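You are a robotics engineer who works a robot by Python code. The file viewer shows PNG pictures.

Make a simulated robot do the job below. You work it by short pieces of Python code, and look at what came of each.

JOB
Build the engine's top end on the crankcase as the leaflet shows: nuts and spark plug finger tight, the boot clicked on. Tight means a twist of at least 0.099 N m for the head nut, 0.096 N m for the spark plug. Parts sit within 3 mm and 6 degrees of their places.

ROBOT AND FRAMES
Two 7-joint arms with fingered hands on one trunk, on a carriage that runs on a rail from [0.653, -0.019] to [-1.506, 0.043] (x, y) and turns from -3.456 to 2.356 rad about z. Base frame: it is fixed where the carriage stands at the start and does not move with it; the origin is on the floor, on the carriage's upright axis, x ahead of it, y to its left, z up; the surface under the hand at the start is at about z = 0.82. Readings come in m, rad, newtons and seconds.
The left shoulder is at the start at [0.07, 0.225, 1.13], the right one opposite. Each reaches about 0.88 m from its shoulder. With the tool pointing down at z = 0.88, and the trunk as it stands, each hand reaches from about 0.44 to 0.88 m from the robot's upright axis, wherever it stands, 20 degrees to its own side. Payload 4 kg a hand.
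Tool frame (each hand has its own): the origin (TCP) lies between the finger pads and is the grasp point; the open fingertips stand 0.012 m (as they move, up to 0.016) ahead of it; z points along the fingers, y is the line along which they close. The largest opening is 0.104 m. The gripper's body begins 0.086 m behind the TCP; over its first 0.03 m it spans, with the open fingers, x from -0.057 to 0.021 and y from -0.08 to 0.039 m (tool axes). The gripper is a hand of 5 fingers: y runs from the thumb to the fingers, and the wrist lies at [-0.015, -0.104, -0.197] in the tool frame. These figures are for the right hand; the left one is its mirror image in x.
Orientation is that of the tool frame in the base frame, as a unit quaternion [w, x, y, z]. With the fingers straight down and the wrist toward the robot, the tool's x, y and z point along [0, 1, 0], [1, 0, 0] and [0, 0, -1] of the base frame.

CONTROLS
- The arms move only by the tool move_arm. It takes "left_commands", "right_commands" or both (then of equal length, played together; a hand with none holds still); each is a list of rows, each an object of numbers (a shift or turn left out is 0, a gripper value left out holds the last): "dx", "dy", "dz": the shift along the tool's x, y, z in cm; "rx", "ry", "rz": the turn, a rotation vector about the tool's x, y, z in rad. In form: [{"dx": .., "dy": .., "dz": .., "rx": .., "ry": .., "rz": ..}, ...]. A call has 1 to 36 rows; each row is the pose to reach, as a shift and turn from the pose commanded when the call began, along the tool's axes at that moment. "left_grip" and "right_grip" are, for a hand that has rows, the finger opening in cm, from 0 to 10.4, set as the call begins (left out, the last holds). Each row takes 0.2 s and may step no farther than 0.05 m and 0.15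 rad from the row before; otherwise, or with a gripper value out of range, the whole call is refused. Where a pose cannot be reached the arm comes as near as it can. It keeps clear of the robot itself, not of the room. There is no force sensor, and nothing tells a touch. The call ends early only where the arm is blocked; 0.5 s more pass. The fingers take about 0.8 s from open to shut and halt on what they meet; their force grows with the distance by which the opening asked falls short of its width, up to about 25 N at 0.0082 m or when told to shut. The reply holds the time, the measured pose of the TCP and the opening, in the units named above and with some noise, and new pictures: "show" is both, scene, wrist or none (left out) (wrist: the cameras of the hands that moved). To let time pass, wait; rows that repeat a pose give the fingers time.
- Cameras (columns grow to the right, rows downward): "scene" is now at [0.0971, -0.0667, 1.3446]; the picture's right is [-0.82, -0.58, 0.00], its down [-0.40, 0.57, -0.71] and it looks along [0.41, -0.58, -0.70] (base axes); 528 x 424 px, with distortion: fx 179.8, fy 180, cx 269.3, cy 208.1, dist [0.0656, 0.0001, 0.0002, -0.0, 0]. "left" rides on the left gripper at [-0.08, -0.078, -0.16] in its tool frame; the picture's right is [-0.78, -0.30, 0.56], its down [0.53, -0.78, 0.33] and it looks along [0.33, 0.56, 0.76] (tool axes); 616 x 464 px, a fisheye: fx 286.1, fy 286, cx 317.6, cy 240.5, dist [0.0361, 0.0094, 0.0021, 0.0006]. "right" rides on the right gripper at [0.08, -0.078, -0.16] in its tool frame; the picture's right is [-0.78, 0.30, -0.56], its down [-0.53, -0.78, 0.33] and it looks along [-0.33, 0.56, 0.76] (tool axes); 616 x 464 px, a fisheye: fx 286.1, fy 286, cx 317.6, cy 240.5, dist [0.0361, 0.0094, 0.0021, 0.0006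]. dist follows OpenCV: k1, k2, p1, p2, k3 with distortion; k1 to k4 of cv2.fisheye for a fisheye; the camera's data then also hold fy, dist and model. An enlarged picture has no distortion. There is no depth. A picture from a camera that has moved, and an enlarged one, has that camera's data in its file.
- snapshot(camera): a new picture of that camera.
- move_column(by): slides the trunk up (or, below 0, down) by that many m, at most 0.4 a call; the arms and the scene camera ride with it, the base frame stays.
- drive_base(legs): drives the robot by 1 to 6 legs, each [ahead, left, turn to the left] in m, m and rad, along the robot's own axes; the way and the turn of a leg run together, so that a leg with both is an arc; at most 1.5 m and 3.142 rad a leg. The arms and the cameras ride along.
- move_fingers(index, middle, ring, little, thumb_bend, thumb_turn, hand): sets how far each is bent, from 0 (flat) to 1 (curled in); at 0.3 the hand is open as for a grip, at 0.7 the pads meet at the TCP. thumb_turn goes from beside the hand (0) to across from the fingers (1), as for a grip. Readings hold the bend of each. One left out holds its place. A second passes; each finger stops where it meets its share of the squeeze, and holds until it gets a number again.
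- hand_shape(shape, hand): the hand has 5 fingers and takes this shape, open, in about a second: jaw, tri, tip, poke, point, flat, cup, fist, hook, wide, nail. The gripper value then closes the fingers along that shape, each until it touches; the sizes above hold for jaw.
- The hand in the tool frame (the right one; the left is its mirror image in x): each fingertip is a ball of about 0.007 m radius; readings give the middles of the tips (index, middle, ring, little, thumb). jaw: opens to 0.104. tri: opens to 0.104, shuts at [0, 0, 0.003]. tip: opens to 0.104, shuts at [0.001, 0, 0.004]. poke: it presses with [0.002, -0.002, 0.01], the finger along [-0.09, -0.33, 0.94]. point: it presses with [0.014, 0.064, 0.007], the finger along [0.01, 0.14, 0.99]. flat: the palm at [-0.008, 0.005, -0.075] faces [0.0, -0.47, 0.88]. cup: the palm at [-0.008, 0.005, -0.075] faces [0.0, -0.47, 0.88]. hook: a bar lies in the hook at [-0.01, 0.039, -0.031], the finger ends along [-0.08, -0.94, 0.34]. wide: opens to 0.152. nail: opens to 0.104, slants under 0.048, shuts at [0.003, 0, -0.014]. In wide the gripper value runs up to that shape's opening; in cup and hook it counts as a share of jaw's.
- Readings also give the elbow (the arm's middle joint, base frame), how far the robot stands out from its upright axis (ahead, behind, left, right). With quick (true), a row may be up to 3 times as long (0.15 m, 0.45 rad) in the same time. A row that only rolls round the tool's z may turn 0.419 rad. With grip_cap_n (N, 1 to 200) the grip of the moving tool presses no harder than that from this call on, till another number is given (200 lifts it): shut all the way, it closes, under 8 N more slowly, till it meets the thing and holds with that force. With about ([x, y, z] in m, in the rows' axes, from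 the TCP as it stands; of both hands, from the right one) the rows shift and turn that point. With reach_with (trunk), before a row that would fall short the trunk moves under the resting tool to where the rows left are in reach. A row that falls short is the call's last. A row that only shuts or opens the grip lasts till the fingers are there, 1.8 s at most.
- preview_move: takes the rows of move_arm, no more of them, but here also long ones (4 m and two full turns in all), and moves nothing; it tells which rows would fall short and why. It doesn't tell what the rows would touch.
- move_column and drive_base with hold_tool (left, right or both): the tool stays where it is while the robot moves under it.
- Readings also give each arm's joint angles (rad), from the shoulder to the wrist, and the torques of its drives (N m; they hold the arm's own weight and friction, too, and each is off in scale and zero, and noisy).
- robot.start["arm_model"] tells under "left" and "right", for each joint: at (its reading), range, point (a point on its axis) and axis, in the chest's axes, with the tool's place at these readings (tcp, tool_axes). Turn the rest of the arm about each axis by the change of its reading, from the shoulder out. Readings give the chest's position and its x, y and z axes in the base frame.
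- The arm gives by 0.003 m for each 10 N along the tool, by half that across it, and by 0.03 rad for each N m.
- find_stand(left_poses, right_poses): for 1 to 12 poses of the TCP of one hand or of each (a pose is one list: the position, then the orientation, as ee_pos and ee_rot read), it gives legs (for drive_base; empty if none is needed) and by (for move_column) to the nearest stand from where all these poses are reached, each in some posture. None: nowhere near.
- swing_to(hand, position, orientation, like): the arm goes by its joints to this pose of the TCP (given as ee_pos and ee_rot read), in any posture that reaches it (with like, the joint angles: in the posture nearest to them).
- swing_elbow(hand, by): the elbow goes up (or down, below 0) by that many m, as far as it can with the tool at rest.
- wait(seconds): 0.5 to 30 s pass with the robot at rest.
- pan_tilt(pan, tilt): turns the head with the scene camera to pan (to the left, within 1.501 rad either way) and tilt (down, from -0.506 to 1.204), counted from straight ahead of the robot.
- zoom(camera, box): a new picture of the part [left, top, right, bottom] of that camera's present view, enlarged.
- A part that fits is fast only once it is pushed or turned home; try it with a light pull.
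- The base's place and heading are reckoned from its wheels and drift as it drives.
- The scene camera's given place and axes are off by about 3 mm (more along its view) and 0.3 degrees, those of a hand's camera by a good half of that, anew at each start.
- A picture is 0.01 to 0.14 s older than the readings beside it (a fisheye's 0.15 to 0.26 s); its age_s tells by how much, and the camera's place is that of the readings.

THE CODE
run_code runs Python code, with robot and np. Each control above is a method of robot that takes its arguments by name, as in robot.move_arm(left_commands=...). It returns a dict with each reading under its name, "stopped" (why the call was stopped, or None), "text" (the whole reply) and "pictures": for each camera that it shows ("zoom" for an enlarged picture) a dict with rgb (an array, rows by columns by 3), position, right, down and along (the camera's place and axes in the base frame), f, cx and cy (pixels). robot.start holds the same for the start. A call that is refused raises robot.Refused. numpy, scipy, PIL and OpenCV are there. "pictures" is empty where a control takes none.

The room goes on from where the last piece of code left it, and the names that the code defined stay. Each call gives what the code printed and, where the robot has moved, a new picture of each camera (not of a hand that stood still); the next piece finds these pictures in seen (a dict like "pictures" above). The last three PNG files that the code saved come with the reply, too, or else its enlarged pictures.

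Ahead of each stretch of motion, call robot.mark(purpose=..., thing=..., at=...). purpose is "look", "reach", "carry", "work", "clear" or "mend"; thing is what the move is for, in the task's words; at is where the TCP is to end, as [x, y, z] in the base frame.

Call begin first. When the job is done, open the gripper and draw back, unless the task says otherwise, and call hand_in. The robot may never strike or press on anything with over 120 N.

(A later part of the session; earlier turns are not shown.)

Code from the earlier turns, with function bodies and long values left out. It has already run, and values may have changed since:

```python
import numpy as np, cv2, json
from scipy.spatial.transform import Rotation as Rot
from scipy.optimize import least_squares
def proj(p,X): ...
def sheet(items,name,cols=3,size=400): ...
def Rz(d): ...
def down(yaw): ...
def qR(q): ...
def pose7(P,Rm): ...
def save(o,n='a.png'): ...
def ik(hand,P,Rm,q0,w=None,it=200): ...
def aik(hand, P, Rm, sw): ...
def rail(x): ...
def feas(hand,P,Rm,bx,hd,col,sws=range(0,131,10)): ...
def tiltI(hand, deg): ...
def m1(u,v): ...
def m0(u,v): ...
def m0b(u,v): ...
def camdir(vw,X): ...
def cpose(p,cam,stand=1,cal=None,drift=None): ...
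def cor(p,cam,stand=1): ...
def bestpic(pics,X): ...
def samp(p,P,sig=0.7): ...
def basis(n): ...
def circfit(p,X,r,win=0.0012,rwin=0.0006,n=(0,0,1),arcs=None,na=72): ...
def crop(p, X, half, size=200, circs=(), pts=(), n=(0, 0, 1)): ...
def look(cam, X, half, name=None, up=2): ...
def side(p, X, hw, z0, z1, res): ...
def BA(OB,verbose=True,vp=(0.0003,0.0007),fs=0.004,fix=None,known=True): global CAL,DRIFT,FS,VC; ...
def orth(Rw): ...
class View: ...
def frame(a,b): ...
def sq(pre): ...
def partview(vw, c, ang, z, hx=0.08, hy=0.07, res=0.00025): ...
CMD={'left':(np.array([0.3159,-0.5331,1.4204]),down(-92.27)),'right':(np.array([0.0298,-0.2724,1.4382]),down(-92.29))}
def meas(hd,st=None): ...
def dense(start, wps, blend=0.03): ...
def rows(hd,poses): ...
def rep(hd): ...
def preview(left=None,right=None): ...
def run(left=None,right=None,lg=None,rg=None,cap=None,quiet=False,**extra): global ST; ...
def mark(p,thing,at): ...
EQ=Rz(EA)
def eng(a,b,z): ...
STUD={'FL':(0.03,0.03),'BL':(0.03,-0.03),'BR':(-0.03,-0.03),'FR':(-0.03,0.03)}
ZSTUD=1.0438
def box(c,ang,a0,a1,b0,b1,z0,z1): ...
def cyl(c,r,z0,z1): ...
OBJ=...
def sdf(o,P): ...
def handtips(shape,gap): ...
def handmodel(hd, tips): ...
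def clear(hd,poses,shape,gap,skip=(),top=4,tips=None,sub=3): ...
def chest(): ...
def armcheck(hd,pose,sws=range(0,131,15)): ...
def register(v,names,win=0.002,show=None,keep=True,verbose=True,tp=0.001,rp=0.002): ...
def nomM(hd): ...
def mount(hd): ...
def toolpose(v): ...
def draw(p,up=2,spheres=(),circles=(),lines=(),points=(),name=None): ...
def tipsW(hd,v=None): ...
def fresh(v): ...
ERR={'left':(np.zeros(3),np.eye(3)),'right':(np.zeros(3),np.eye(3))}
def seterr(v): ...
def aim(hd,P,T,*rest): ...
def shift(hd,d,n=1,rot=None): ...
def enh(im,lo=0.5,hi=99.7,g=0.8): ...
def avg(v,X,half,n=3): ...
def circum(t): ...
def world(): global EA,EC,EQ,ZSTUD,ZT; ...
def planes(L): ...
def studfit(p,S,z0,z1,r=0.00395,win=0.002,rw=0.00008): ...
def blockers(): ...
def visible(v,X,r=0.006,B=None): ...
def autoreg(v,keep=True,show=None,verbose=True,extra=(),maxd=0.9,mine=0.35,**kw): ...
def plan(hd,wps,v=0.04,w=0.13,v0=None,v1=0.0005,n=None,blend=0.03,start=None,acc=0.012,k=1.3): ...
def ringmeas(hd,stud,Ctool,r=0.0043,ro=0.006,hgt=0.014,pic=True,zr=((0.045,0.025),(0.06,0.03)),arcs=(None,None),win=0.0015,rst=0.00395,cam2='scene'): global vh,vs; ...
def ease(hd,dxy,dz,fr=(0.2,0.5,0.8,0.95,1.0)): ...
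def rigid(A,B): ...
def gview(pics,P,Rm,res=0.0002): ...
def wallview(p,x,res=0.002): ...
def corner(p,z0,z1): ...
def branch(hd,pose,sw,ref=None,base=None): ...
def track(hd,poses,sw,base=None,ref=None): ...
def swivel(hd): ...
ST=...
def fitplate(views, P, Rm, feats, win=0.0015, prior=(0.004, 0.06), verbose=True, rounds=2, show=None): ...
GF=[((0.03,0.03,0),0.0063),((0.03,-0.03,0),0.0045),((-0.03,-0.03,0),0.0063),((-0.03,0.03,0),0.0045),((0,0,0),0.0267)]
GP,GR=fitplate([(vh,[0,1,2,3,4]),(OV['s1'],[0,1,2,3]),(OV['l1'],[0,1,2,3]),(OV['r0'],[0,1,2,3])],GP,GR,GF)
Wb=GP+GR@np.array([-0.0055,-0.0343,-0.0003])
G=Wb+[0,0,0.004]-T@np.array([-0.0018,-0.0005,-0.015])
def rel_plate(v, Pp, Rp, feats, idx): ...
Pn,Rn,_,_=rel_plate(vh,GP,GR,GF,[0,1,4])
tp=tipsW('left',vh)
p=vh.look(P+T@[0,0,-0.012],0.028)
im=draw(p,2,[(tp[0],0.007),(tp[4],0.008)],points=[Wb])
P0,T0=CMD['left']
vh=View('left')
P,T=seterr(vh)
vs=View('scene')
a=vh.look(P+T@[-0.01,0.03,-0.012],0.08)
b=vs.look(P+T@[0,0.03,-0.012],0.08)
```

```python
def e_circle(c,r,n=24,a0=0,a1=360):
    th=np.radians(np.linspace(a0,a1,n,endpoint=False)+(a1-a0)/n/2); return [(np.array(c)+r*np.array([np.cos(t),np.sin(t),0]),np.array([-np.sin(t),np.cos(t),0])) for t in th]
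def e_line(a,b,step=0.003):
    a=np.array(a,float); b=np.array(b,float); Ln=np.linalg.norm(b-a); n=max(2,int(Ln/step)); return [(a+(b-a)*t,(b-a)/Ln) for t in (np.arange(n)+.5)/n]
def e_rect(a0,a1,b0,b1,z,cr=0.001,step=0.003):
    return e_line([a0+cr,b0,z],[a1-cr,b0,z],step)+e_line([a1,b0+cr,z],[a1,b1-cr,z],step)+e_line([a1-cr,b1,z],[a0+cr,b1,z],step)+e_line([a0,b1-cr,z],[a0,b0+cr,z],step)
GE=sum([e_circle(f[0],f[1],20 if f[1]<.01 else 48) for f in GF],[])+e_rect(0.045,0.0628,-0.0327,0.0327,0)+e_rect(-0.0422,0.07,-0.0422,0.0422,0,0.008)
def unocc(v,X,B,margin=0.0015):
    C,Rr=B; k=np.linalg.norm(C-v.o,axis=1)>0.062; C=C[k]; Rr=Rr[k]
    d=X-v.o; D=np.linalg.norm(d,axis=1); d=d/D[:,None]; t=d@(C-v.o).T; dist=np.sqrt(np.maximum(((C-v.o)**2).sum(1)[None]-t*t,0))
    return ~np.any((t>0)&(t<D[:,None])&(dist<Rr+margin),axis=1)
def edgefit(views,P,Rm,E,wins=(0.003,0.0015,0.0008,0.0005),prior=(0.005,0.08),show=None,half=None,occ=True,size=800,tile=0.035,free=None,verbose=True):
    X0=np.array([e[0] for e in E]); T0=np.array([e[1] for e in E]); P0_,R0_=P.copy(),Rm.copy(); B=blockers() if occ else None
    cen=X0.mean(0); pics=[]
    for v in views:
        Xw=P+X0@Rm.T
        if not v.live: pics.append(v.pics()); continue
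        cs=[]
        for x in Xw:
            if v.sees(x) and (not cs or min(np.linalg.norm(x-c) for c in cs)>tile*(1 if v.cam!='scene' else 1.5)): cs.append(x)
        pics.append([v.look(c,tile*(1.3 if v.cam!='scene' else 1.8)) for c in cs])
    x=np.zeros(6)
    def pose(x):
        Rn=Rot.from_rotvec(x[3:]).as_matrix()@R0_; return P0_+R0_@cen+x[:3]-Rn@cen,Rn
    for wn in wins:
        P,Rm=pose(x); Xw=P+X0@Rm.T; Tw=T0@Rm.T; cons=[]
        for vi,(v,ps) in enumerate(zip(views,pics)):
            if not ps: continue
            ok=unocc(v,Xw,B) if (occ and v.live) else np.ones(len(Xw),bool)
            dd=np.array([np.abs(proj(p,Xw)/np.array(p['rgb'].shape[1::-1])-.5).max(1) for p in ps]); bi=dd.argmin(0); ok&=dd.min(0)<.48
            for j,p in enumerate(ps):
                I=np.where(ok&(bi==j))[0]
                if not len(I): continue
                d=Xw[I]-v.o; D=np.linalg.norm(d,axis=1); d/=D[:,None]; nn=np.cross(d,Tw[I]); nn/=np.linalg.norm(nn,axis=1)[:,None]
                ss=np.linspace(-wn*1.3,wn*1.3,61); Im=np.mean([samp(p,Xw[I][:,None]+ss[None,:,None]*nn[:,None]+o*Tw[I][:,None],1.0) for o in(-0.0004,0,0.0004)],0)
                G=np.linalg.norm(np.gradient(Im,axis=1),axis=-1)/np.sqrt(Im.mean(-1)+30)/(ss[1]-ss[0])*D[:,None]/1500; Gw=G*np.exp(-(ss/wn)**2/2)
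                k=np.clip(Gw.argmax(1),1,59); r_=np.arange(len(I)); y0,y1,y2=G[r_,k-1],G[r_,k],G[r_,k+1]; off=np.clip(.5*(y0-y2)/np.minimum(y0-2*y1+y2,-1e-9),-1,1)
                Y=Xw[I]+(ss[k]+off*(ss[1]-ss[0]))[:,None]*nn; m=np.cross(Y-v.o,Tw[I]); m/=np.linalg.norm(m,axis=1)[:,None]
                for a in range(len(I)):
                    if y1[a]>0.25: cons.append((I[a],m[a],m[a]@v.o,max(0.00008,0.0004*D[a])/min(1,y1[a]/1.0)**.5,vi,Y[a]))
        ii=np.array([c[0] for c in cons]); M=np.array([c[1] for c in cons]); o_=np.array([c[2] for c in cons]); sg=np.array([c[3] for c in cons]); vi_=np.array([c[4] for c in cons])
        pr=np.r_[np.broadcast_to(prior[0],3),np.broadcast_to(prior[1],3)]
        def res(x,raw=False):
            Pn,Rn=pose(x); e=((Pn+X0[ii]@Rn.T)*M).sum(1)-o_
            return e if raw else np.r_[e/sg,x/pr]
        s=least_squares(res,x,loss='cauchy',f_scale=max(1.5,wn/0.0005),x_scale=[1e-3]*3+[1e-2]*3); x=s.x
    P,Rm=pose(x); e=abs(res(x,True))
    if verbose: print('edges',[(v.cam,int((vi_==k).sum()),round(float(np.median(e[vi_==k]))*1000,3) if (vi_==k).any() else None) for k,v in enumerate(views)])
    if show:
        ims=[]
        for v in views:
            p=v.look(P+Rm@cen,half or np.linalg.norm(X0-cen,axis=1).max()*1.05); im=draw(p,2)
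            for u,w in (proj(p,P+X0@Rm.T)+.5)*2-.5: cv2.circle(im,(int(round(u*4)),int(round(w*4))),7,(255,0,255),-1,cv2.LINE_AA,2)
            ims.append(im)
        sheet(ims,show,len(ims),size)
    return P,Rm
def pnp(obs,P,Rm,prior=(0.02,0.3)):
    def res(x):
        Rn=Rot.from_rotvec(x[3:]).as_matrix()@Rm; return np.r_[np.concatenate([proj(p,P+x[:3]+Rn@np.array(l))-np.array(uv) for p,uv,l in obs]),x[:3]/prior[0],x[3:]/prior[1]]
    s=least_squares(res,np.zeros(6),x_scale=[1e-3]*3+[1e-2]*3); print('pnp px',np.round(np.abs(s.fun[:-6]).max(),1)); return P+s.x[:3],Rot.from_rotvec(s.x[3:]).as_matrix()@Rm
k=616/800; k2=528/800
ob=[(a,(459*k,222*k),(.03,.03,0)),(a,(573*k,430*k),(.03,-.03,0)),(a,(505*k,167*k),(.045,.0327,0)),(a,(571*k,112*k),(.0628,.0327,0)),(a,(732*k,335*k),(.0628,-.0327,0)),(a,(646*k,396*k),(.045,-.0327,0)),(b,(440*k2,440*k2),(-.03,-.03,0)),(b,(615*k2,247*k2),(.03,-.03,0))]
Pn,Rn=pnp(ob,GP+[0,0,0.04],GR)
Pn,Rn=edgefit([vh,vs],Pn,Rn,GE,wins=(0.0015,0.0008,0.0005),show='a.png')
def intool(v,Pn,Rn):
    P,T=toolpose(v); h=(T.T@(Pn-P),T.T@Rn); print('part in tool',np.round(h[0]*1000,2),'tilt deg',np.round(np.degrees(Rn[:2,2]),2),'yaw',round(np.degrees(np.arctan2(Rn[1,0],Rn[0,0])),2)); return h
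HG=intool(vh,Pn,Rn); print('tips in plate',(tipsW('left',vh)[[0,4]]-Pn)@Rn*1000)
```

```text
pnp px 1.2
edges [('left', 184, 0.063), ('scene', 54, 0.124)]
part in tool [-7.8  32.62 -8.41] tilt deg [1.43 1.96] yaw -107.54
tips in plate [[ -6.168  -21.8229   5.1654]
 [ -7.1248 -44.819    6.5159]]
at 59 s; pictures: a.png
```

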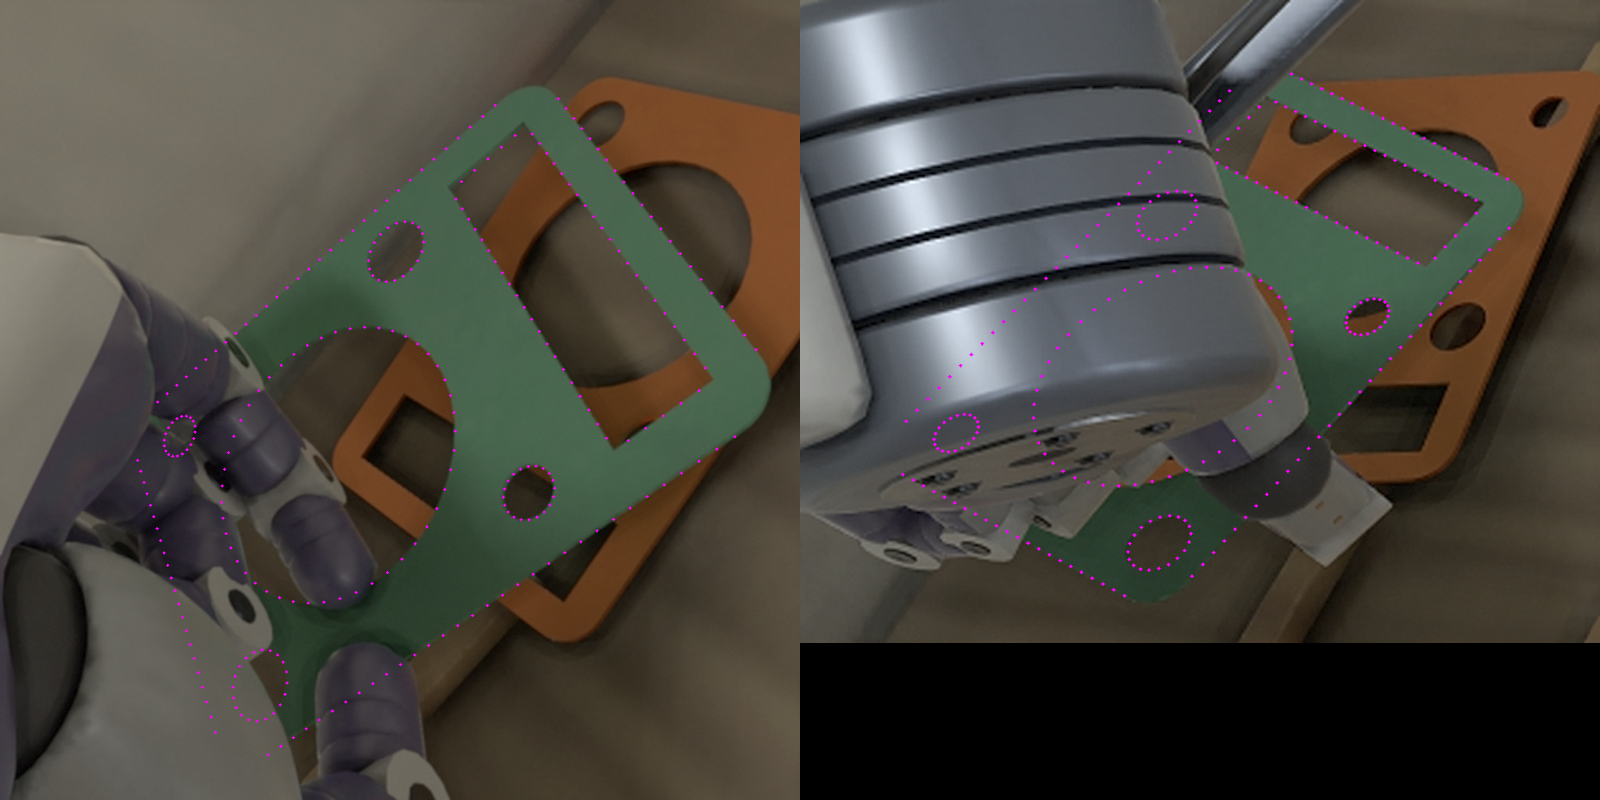

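```python
def toolfor(H,Pp,Rp):
    T=Rp@H[1].T; return np.array(Pp)-T@H[0],T
Pf,Tf=toolfor(HG,eng(0,0,ZSTUD+0.008),EQ); print(Pf,Tf)
P0,T0=CMD['left']
pl=plan('left',[([0.925,-0.42,0.96],down(-35),0.05),([0.80,-0.45,1.06],down(-115),0.08),([0.63,-0.48,1.08],down(-205),0.08),(Pf+[0.01,0,0.03],Rz(8)@Tf,0.025),(Pf-[-0.001,0.0013,0],Tf)],v=0.035,w=0.145)
def partclear(poses,H,pts,skip=(),top=3):
    PP=np.array([P+(H[0]+pts@H[1].T)@T.T for P,T in poses]); return sorted((round(float(sdf(o,PP).min())*1000,1),k) for k,o in OBJ.items() if k not in skip)[:top]
GPTS=np.array([e[0] for e in GE])
print(len(pl),clear('left',pl,'nail',0.01,skip=('table',)),partclear(pl,HG,GPTS)); print([track('left',pl,sw)[1] for sw in(70,80,90,100,110)])
print(preview(left=pl[1::2]+pl[-1:]))
```

```text
[ 0.4751 -0.4952  1.0431] [[-0.9969  0.0688 -0.0385]
 [ 0.0683  0.9976  0.0135]
 [ 0.0393  0.0108 -0.9992]]
35 [(14.6, 'studBR', 'f0'), (20.0, 'studBL', 'thumb'), (34.3, 'bat3', 'f0'), (37.9, 'studFR', 'f1')] [(7.8, 'studBL'), (7.8, 'studBR'), (7.8, 'studFL')]
[-0.01, 0.1, 0.11, -3.59, -3.49]
left hand would fall short: row 12, 13, 14, 15, 16, 17, 18 (row 12: joint 6, 7 at its end (1 is at the shoulder); short by 0.015 m and 2.478 rad; another posture of the arm reaches the last pose; with reach_with the robot looks for a place from which the rows are in reach)
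left fingertips at the last pose, as now bent (base frame): [[0.48, -0.486, 1.056], [0.469, -0.5, 1.098], [0.452, -0.501, 1.106], [0.441, -0.501, 1.112], [0.477, -0.509, 1.058]]
at 59 s; pictures: scene
```

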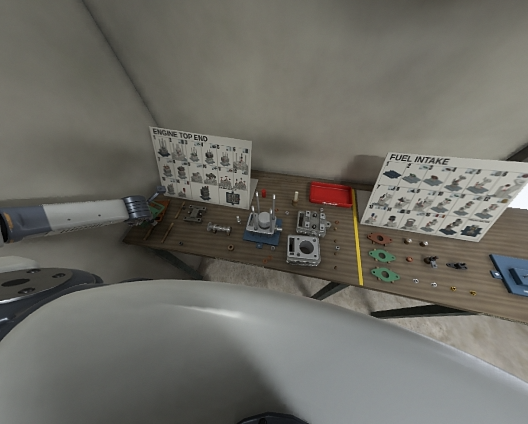

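```python
def rows(hd,poses):
    P0,T0=CMD[hd]; out=[]; prev=np.zeros(3)
    for P,T in poses:
        d=T0.T@(P-P0)*100; r=Rot.from_matrix(T0.T@T).as_rotvec(); a=np.linalg.norm(r)
        if a>1e-6: r=min((r*(1+2*np.pi*k/a) for k in(0,-1,1)),key=lambda x:np.linalg.norm(x-prev))
        prev=r; out.append(dict(zip(('dx','dy','dz','rx','ry','rz'),[round(float(a),5) for a in (*d,*r)])))
    return out
print(preview(left=pl)); print(swivel('left'))
for sw in(80,100):
    q=None
    for p in pl[::3]:
        q,m,E=branch('left',p,sw,q); print(sw,np.round(q,2),round(m,2))
```

```text
every row is in reach
left fingertips at the last pose, as now bent (base frame): [[0.48, -0.486, 1.056], [0.469, -0.5, 1.098], [0.452, -0.501, 1.106], [0.441, -0.501, 1.112], [0.477, -0.509, 1.058]]
118
80 [-0.35  1.02  0.    1.77  0.3  -1.28  1.58] 0.73
80 [-0.58  1.09  0.31  2.03  0.45 -1.28  1.33] 0.48
80 [-0.71  1.11  0.51  2.13  0.65 -1.11  0.91] 0.39
80 [-0.76  1.15  0.63  2.14  0.97 -0.99  0.42] 0.38
80 [-0.66  1.23  0.59  2.09  1.34 -0.97 -0.07] 0.42
80 [-0.29  1.32  0.25  2.02  1.63 -1.05 -0.51] 0.5
80 [ 0.44  1.32 -0.47  1.92  1.83 -1.19 -0.87] 0.6
80 [ 0.97  1.18 -0.99  1.81  1.95 -1.36 -1.17] 0.65
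80 [ 1.2   0.97 -1.22  1.69  2.01 -1.53 -1.43] 0.48
80 [ 1.3   0.73 -1.34  1.56  2.02 -1.7  -1.69] 0.31
80 [ 1.34  0.48 -1.4   1.41  1.97 -1.86 -1.98] 0.15
80 [ 1.32  0.38 -1.44  1.34  1.89 -1.91 -2.14] 0.1
100 [-0.25  1.28 -0.33  1.77  0.42 -1.18  1.86] 0.74
100 [-0.87  1.36  0.39  2.03  0.51 -1.14  1.61] 0.29
100 [-1.27  1.34  0.85  2.13  0.65 -0.92  1.2 ] -0.12
100 [-1.5   1.35  1.15  2.14  0.97 -0.73  0.66] -0.35
100 [-1.71  1.41  1.42  2.09  1.44 -0.67  0.  ] -0.55
100 [-2.45  1.52  2.21  2.02  1.84 -0.76 -0.58] -1.3
100 [-1.26  1.72  1.04  1.92  2.08 -0.92 -1.  ] -0.11
100 [-1.43  1.93  1.23  1.81  2.21 -1.11 -1.31] -0.28
100 [-1.49  2.16  1.3   1.69  2.26 -1.3  -1.58] -0.34
100 [-1.53  2.41  1.33  1.56  2.26 -1.48 -1.83] -0.37
100 [-1.55  2.67  1.35  1.41  2.21 -1.66 -2.1 ] -0.4
100 [-1.6   2.77  1.34  1.34  2.14 -1.71 -2.24] -0.45
at 59 s; pictures: scene
```

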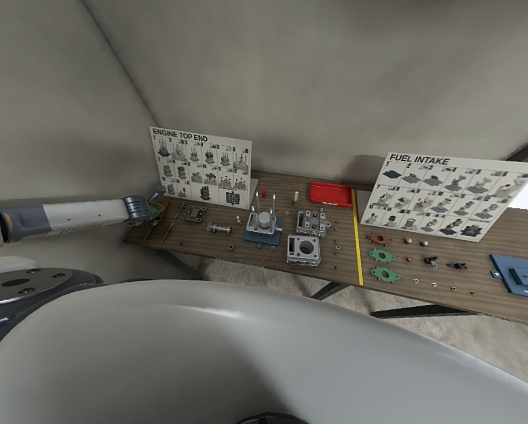

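```python
run(left=pl); print(ST['left_fingertips'])
vh=View('left'); vs=View('scene')
OBJ['held']=('box',Pf+Tf@(HG[0]+HG[1]@[0.014,0,0]),EQ,np.array([0.056,0.042,0.001]))
autoreg(vh,win=0.003,show='c.png'); autoreg(vs,keep=False); P,T=seterr(vh); del OBJ['held']
Pn,Rn=edgefit([vh,vs],P+T@HG[0],T@HG[1],GE,show='a.png'); HG=intool(vh,Pn,Rn)
def holeoff(Pn,Rn,z=0):
    for k,(a,b) in STUD.items(): print(k,np.round((Pn+Rn@[a,b,z]-eng(a,b,ZSTUD))*1000,2),end='  ')
    print()
holeoff(Pn,Rn)
```

```text
t 66.3
left at [ 0.4756 -0.4957  1.0437] err mm [-0.5  0.8  0.6] rot mrad [-2.2 -0.9 -1.4] gap 0.0078 q [1.398, 0.384, -1.564, 1.339, 1.979, -1.838, -2.175] elbow [0.7172, -0.4109, 1.2751] chest z 1.3281
  > left joints allow a turn about the tool's z of: [1.047, -4.712]
[[-0.0024, 0.0106, -0.0136], [0.007, -0.0042, -0.0532], [0.0244, -0.0061, -0.062], [0.0364, -0.0073, -0.0671], [-0.0024, -0.0124, -0.0152]]
left reg [ 1.55  0.48 -1.44  0.24  0.86  0.81] {'W3': 0.22, 'W4': 0.31, 'hdFL': 0.15, 'hdBL': 0.06, 'hdBR': 0.09, 'hdFR': 0.03, 'hdP': 0.01, 'rkFR': 0.05, 'hold': 0.05, 'D3': 0.08, 'N2': 0.11, 'N4': 0.11}
scene reg [0.31 0.16 0.1  0.1  0.03 0.22] {'W1': 0.06, 'W2': 0.11, 'W3': 0.04, 'W4': 0.11, 'scF': 0.05, 'cyFL': 0.06, 'cyBL': 0.06, 'cyBR': 0.01, 'cyFR': 0.08, 'hdFL': 0.03, 'hdBL': 0.05, 'hdBR': 0.02, 'hdFR': 0.03, 'hdP': 0.01, 'rkFR': 0.04, 'rkBR': 0.04, 'rkFL': 0.05, 'hold': 0.13, 'D3': 0.03, 'N1': 0.04, 'N2': 0.08, 'N3': 0.06, 'N4': 0.05}
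left true [ 0.4766 -0.4948  1.0431] err mm [ 0.45  1.73 -0.08] rot [-4.6 -0.3 -1.4]
edges [('left', 190, 0.073), ('scene', 234, 0.089)]
part in tool [-7.7  32.75 -6.87] tilt deg [1.39 1.68] yaw -1.44
FL [1.33 0.58 4.65]  BL [1.34 0.61 6.44]  BR [1.35 0.64 7.85]  FR [1.34 0.61 6.05]
at 66 s; pictures: scene, left, c.png, a.png
```

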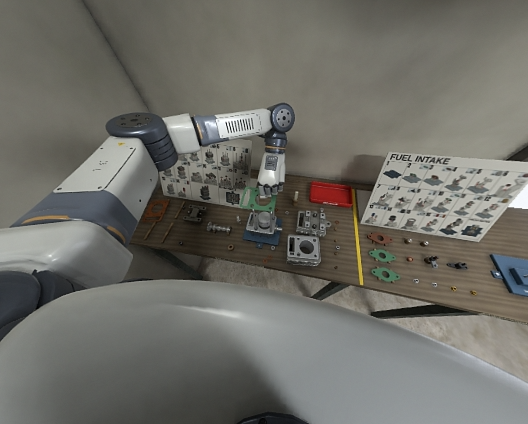

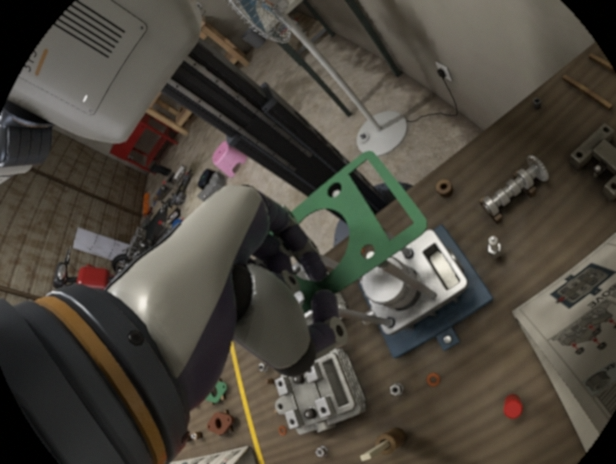

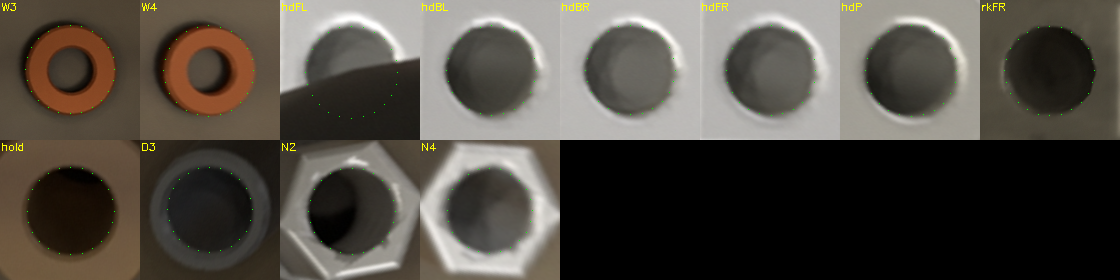

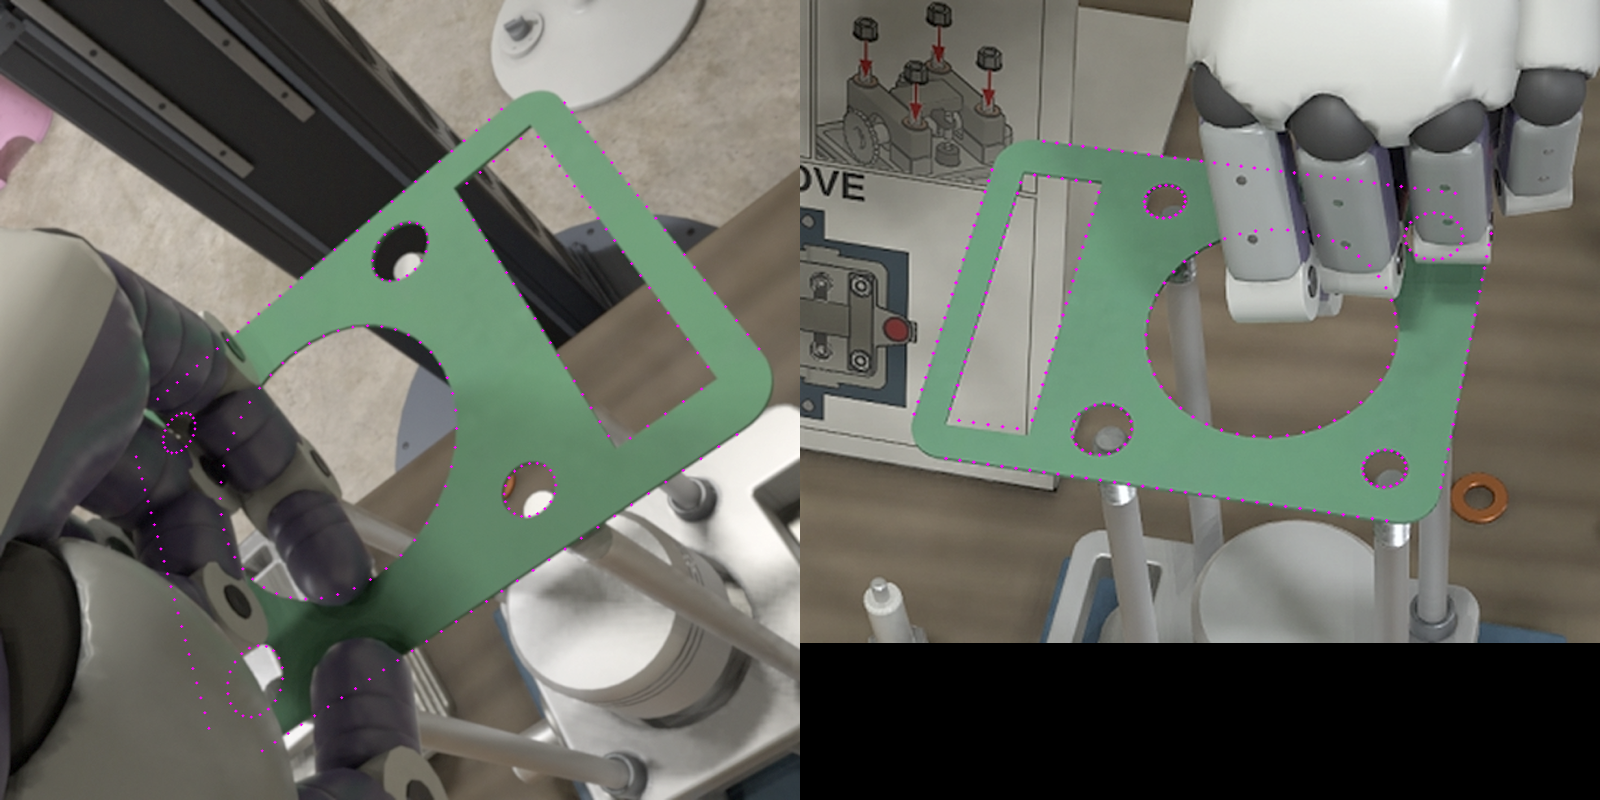

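```python
def studcheck(v,ks,z0,z1,apply=True):
    L=[]
    for k in ks:
        S=eng(*STUD[k],(z0+z1)/2); p=v.look(S,max(0.015,(z1-z0)*0.7)); o,r,ex=studfit(p,S,z0,z1,win=0.001); L.append((o,ex))
    print(v.cam,'stud offsets',{k:round(float(l[0])*1000,2) for k,l in zip(ks,L)})
    if apply:
        A=np.array([l[1][:2] for l in L]); d=np.linalg.solve(A.T@A+0.05*np.eye(2),A.T@np.array([l[0] for l in L])); v.o=v.o-np.r_[d,0]
studcheck(vs,['FL','FR'],0.99,1.02); studcheck(vh,['BL','BR'],0.97,1.0,apply=False)
def correct(hd,Pn,Rn,Pt,Rt,gain=1.0):
    # commanded pose that takes the held part from (Pn,Rn) to (Pt,Rt)
    dR=Rot.from_rotvec(Rot.from_matrix(Rt@Rn.T).as_rotvec()*gain).as_matrix(); P,T=CMD[hd]
    return np.array(Pt)+dR@(P-Pn),dR@T
Pn,Rn=edgefit([vh,vs],Pn,Rn,GE,wins=(0.0008,0.0005)); holeoff(Pn,Rn)
tg=correct('left',Pn,Rn,eng(0,0,ZSTUD+0.0012),EQ)
run(left=plan('left',[tg],v=0.003,v0=0.003))
def gasket_meas(GE_,H,hd='left',ks=('FL','FR'),zr=(0.99,1.02),show='a.png'):
    global vh,vs
    vh=View(hd); vs=View('scene'); P,T=toolpose(vh)
    OBJ['held']=('box',P+T@(H[0]+H[1]@[0.014,0,0]),T@H[1],np.array([0.056,0.042,0.001]))
    autoreg(vh,win=0.003,verbose=False); autoreg(vs,keep=False,verbose=False); del OBJ['held']
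    if ks: studcheck(vs,ks,*zr)
    P,T=seterr(vh); Pn,Rn=edgefit([vh,vs],P+T@H[0],T@H[1],GE_,show=show,wins=(0.002,0.001,0.0005)); H=intool(vh,Pn,Rn); holeoff(Pn,Rn); return Pn,Rn,H
Pn,Rn,HG=gasket_meas(GE,HG)
```

```text
scene stud offsets {'FL': -0.04, 'FR': 0.02}
left stud offsets {'BL': -0.24, 'BR': -0.22}
edges [('left', 189, 0.074), ('scene', 234, 0.083)]
FL [1.33 0.53 4.6 ]  BL [1.35 0.56 6.43]  BR [1.37 0.59 7.94]  FR [1.35 0.56 6.11]  
t 67.4
left at [ 0.4749 -0.4968  1.0367] err mm [-0.1  0.1 -0.1] rot mrad [-2.7  6.1 -0.1] gap 0.0078 q [1.419, 0.351, -1.637, 1.281, 2.023, -1.826, -2.206] elbow [0.7082, -0.4172, 1.2792] chest z 1.332
  > left joints allow a turn about the tool's z of: [1.047, -4.712]
scene stud offsets {'FL': -0.1, 'FR': -0.04}
left true [ 0.4744 -0.4958  1.0358] err mm [-0.54  1.02 -1.  ] rot [-1.9  4.3 -1.1]
edges [('left', 189, 0.071), ('scene', 235, 0.1)]
part in tool [-7.77 32.62 -7.13] tilt deg [ 0.16 -0.05] yaw -1.53
FL [-0.85 -0.89  0.44]  BL [-0.98 -0.89  0.39]  BR [-0.98 -0.76  0.55]  FR [-0.84 -0.76  0.6 ]
at 67 s; pictures: scene, left, a.png
```

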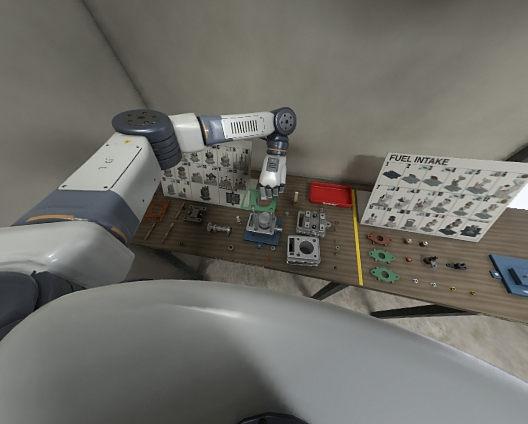

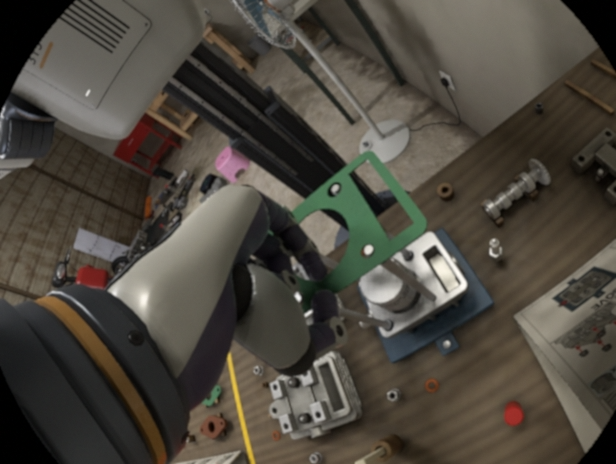

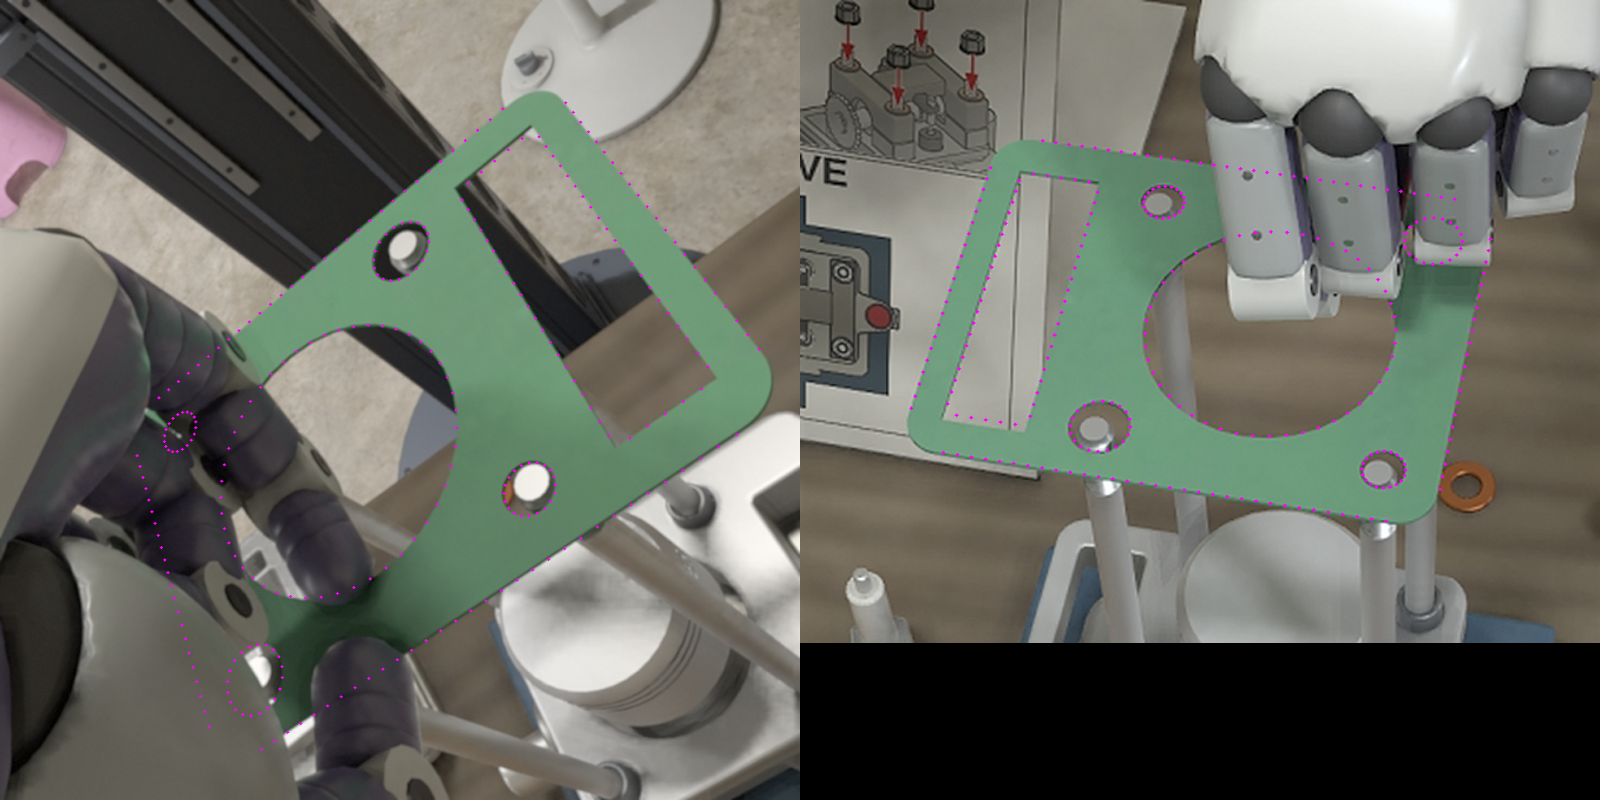

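```python
run(left=ease('left',[0.0007,0.0006],-0.003,(0.05,0.25,0.6,0.9,1.0)))
Pn,Rn,HG=gasket_meas(GE,HG)
```

```text
t 68.4
left at [ 0.475  -0.496   1.0338] err mm [-0.7  0.3  0. ] rot mrad [-2.8  4.1 -0.1] gap 0.0078 q [1.415, 0.356, -1.637, 1.286, 2.019, -1.822, -2.204] elbow [0.7094, -0.4146, 1.2811] chest z 1.332
  > left joints allow a turn about the tool's z of: [1.047, -4.712]
scene stud offsets {'FL': -0.1, 'FR': 0.02}
left true [ 0.4756 -0.4948  1.0343] err mm [-0.08  1.45  0.53] rot [-2.4  4.7 -0.9]
edges [('left', 190, 0.082), ('scene', 234, 0.089)]
part in tool [-7.73 32.93 -6.52] tilt deg [ 0.13 -0.25] yaw -1.46
FL [ 0.24  0.52 -1.53]  BL [ 0.18  0.52 -1.79]  BR [ 0.18  0.58 -1.65]  FR [ 0.24  0.58 -1.39]
at 68 s; pictures: scene, a.png
```

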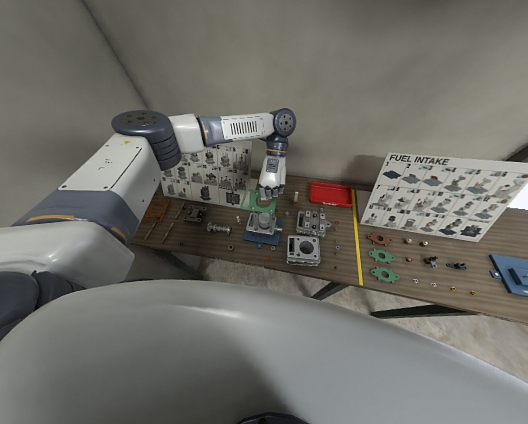

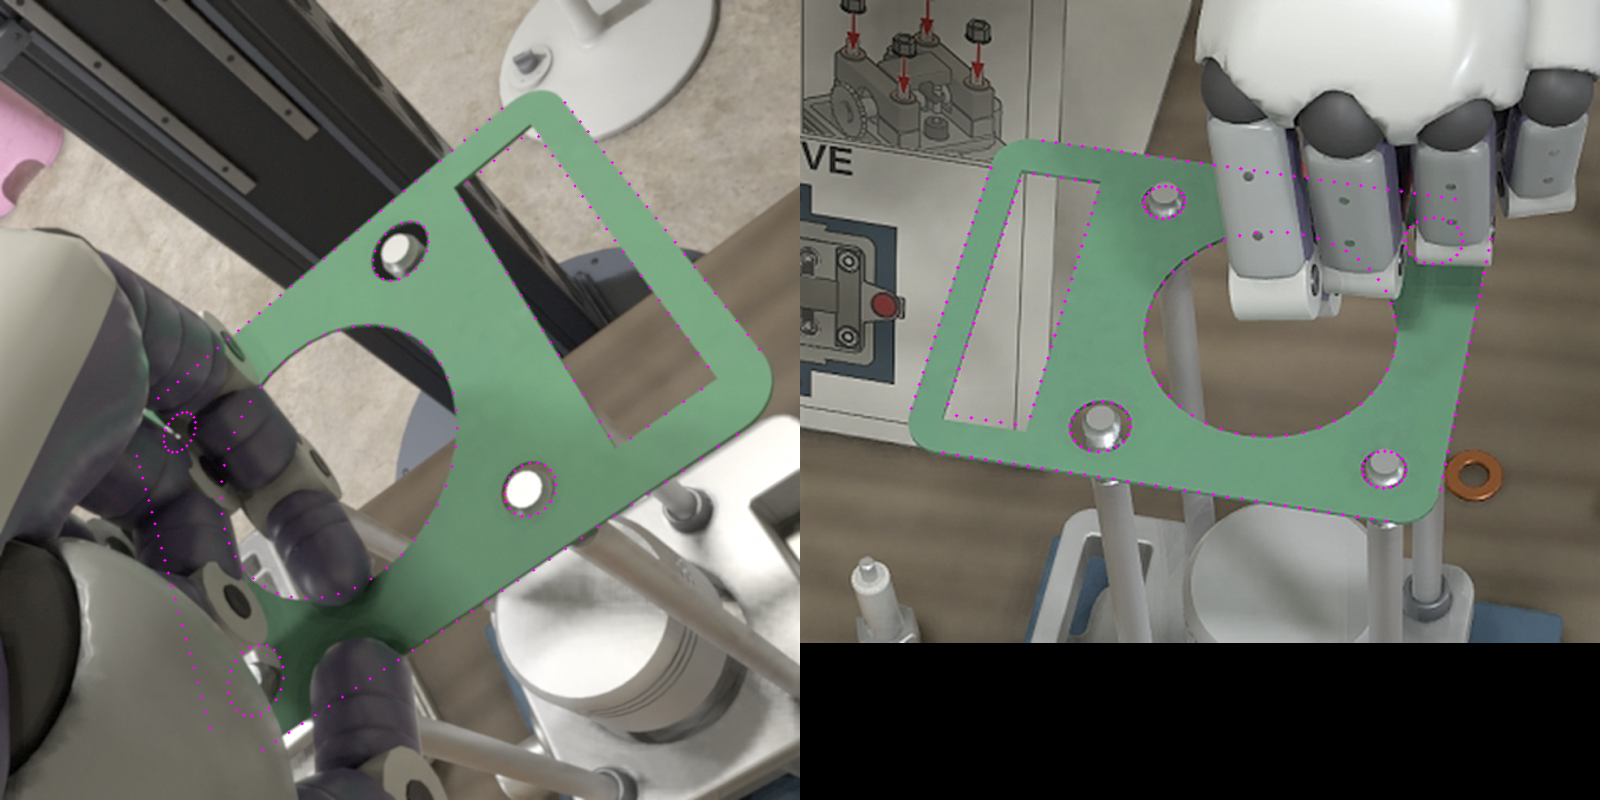

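```python
run(left=ease('left',[-0.0001,-0.0004],-0.02,(0.05,0.2,0.4,0.6,0.8,0.95,1.0)))
Pn,Rn,HG=gasket_meas(GE,HG,zr=(0.96,0.99))
```

```text
t 70.0
left at [ 0.4761 -0.4955  1.0148] err mm [0.5 1.2 1. ] rot mrad [ 1.2  4.  -0.1] gap 0.0078 q [1.382, 0.346, -1.644, 1.262, 1.991, -1.805, -2.229] elbow [0.7034, -0.416, 1.2709] chest z 1.332
  > left joints allow a turn about the tool's z of: [1.047, -4.712]
scene stud offsets {'FL': -0.1, 'FR': -0.04}
left true [ 0.4748 -0.4951  1.0163] err mm [-0.74  1.59  2.56] rot [-1.9  4.9 -0.5]
edges [('left', 179, 0.091), ('scene', 234, 0.095)]
part in tool [-7.72 33.18 -6.12] tilt deg [-0.02 -0.32] yaw -1.51
FL [ -0.5    0.5  -19.77]  BL [ -0.61   0.5  -20.11]  BR [ -0.61   0.61 -20.12]  FR [ -0.5    0.61 -19.79]
at 70 s; pictures: scene, left, a.png
```

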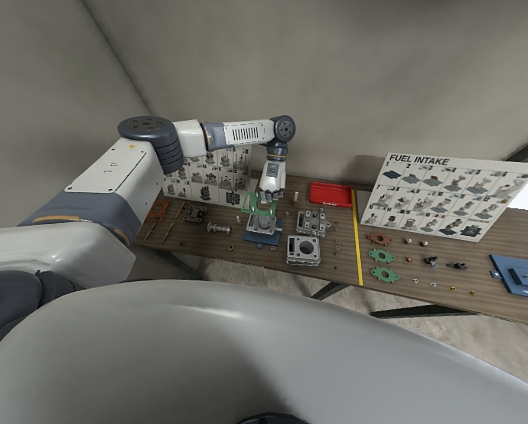

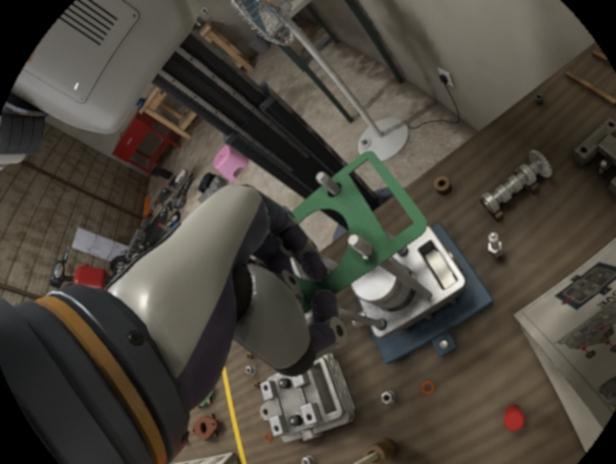

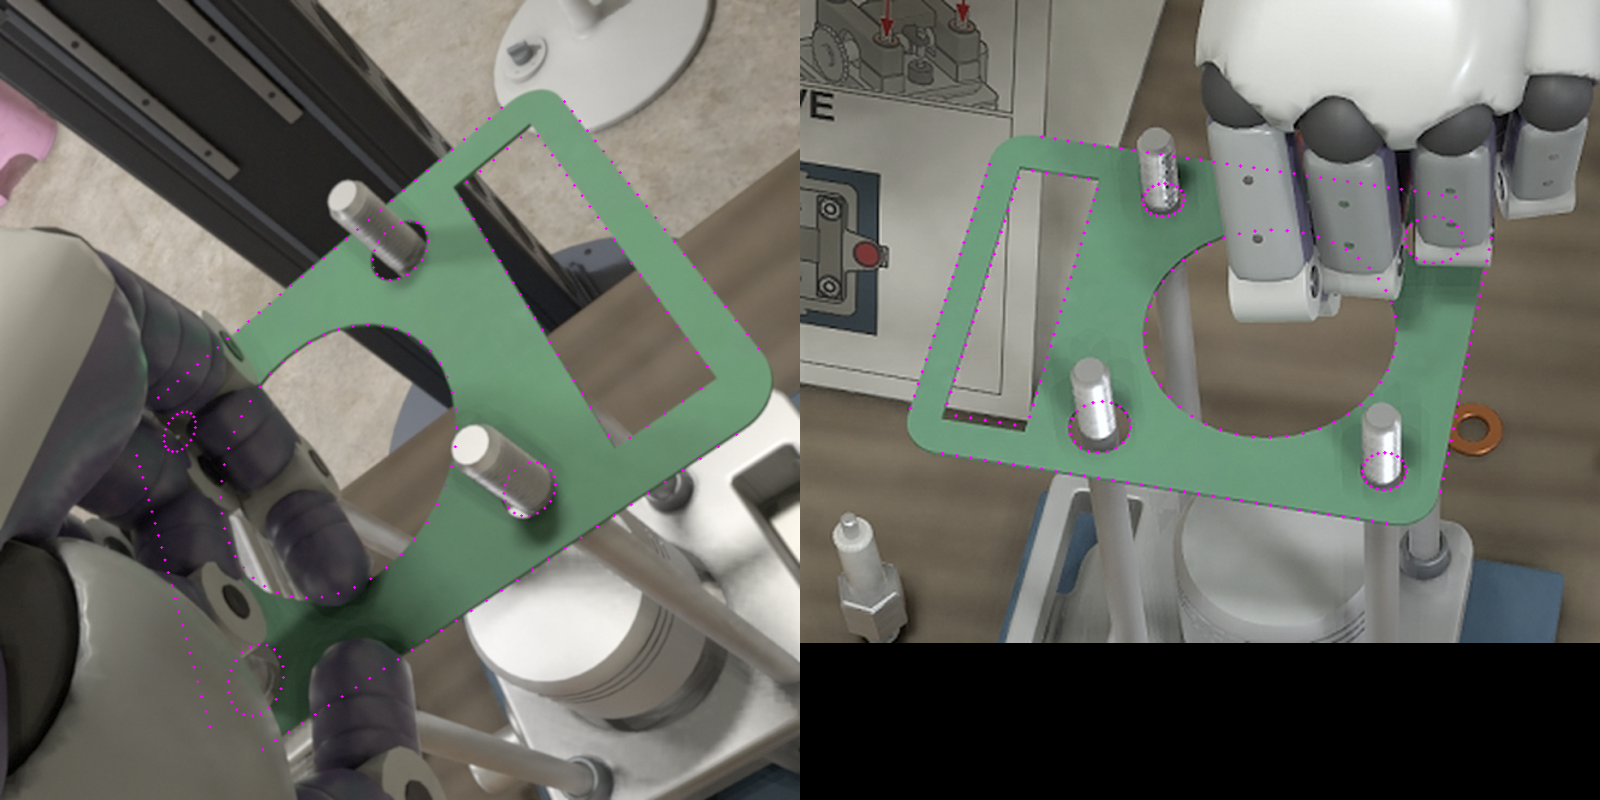

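```python
mark('clear','base gasket',CMD['left'][0]+[0,0,0.06])
run(left=[CMD['left']]*2,lg=3.0,cap=200)
vh=View('left'); vs=View('scene'); autoreg(vh,win=0.003,verbose=False); autoreg(vs,keep=False,verbose=False)
a=vh.look(eng(0.01,0,0.92),0.09); b=vs.look(eng(0.01,0,0.92),0.09); sheet([enh(a['rgb']),enh(b['rgb'])],'a.png',2,800)
```

```text
t 71.3
left at [ 0.4762 -0.4956  1.0148] err mm [0.6 1.1 1. ] rot mrad [-2.8  4.1 -0.1] gap 0.0301 q [1.382, 0.346, -1.644, 1.262, 1.991, -1.805, -2.227] elbow [0.7034, -0.416, 1.2709] chest z 1.332
  > left joints allow a turn about the tool's z of: [1.047, -4.712]
at 71 s; pictures: scene, left, a.png
```

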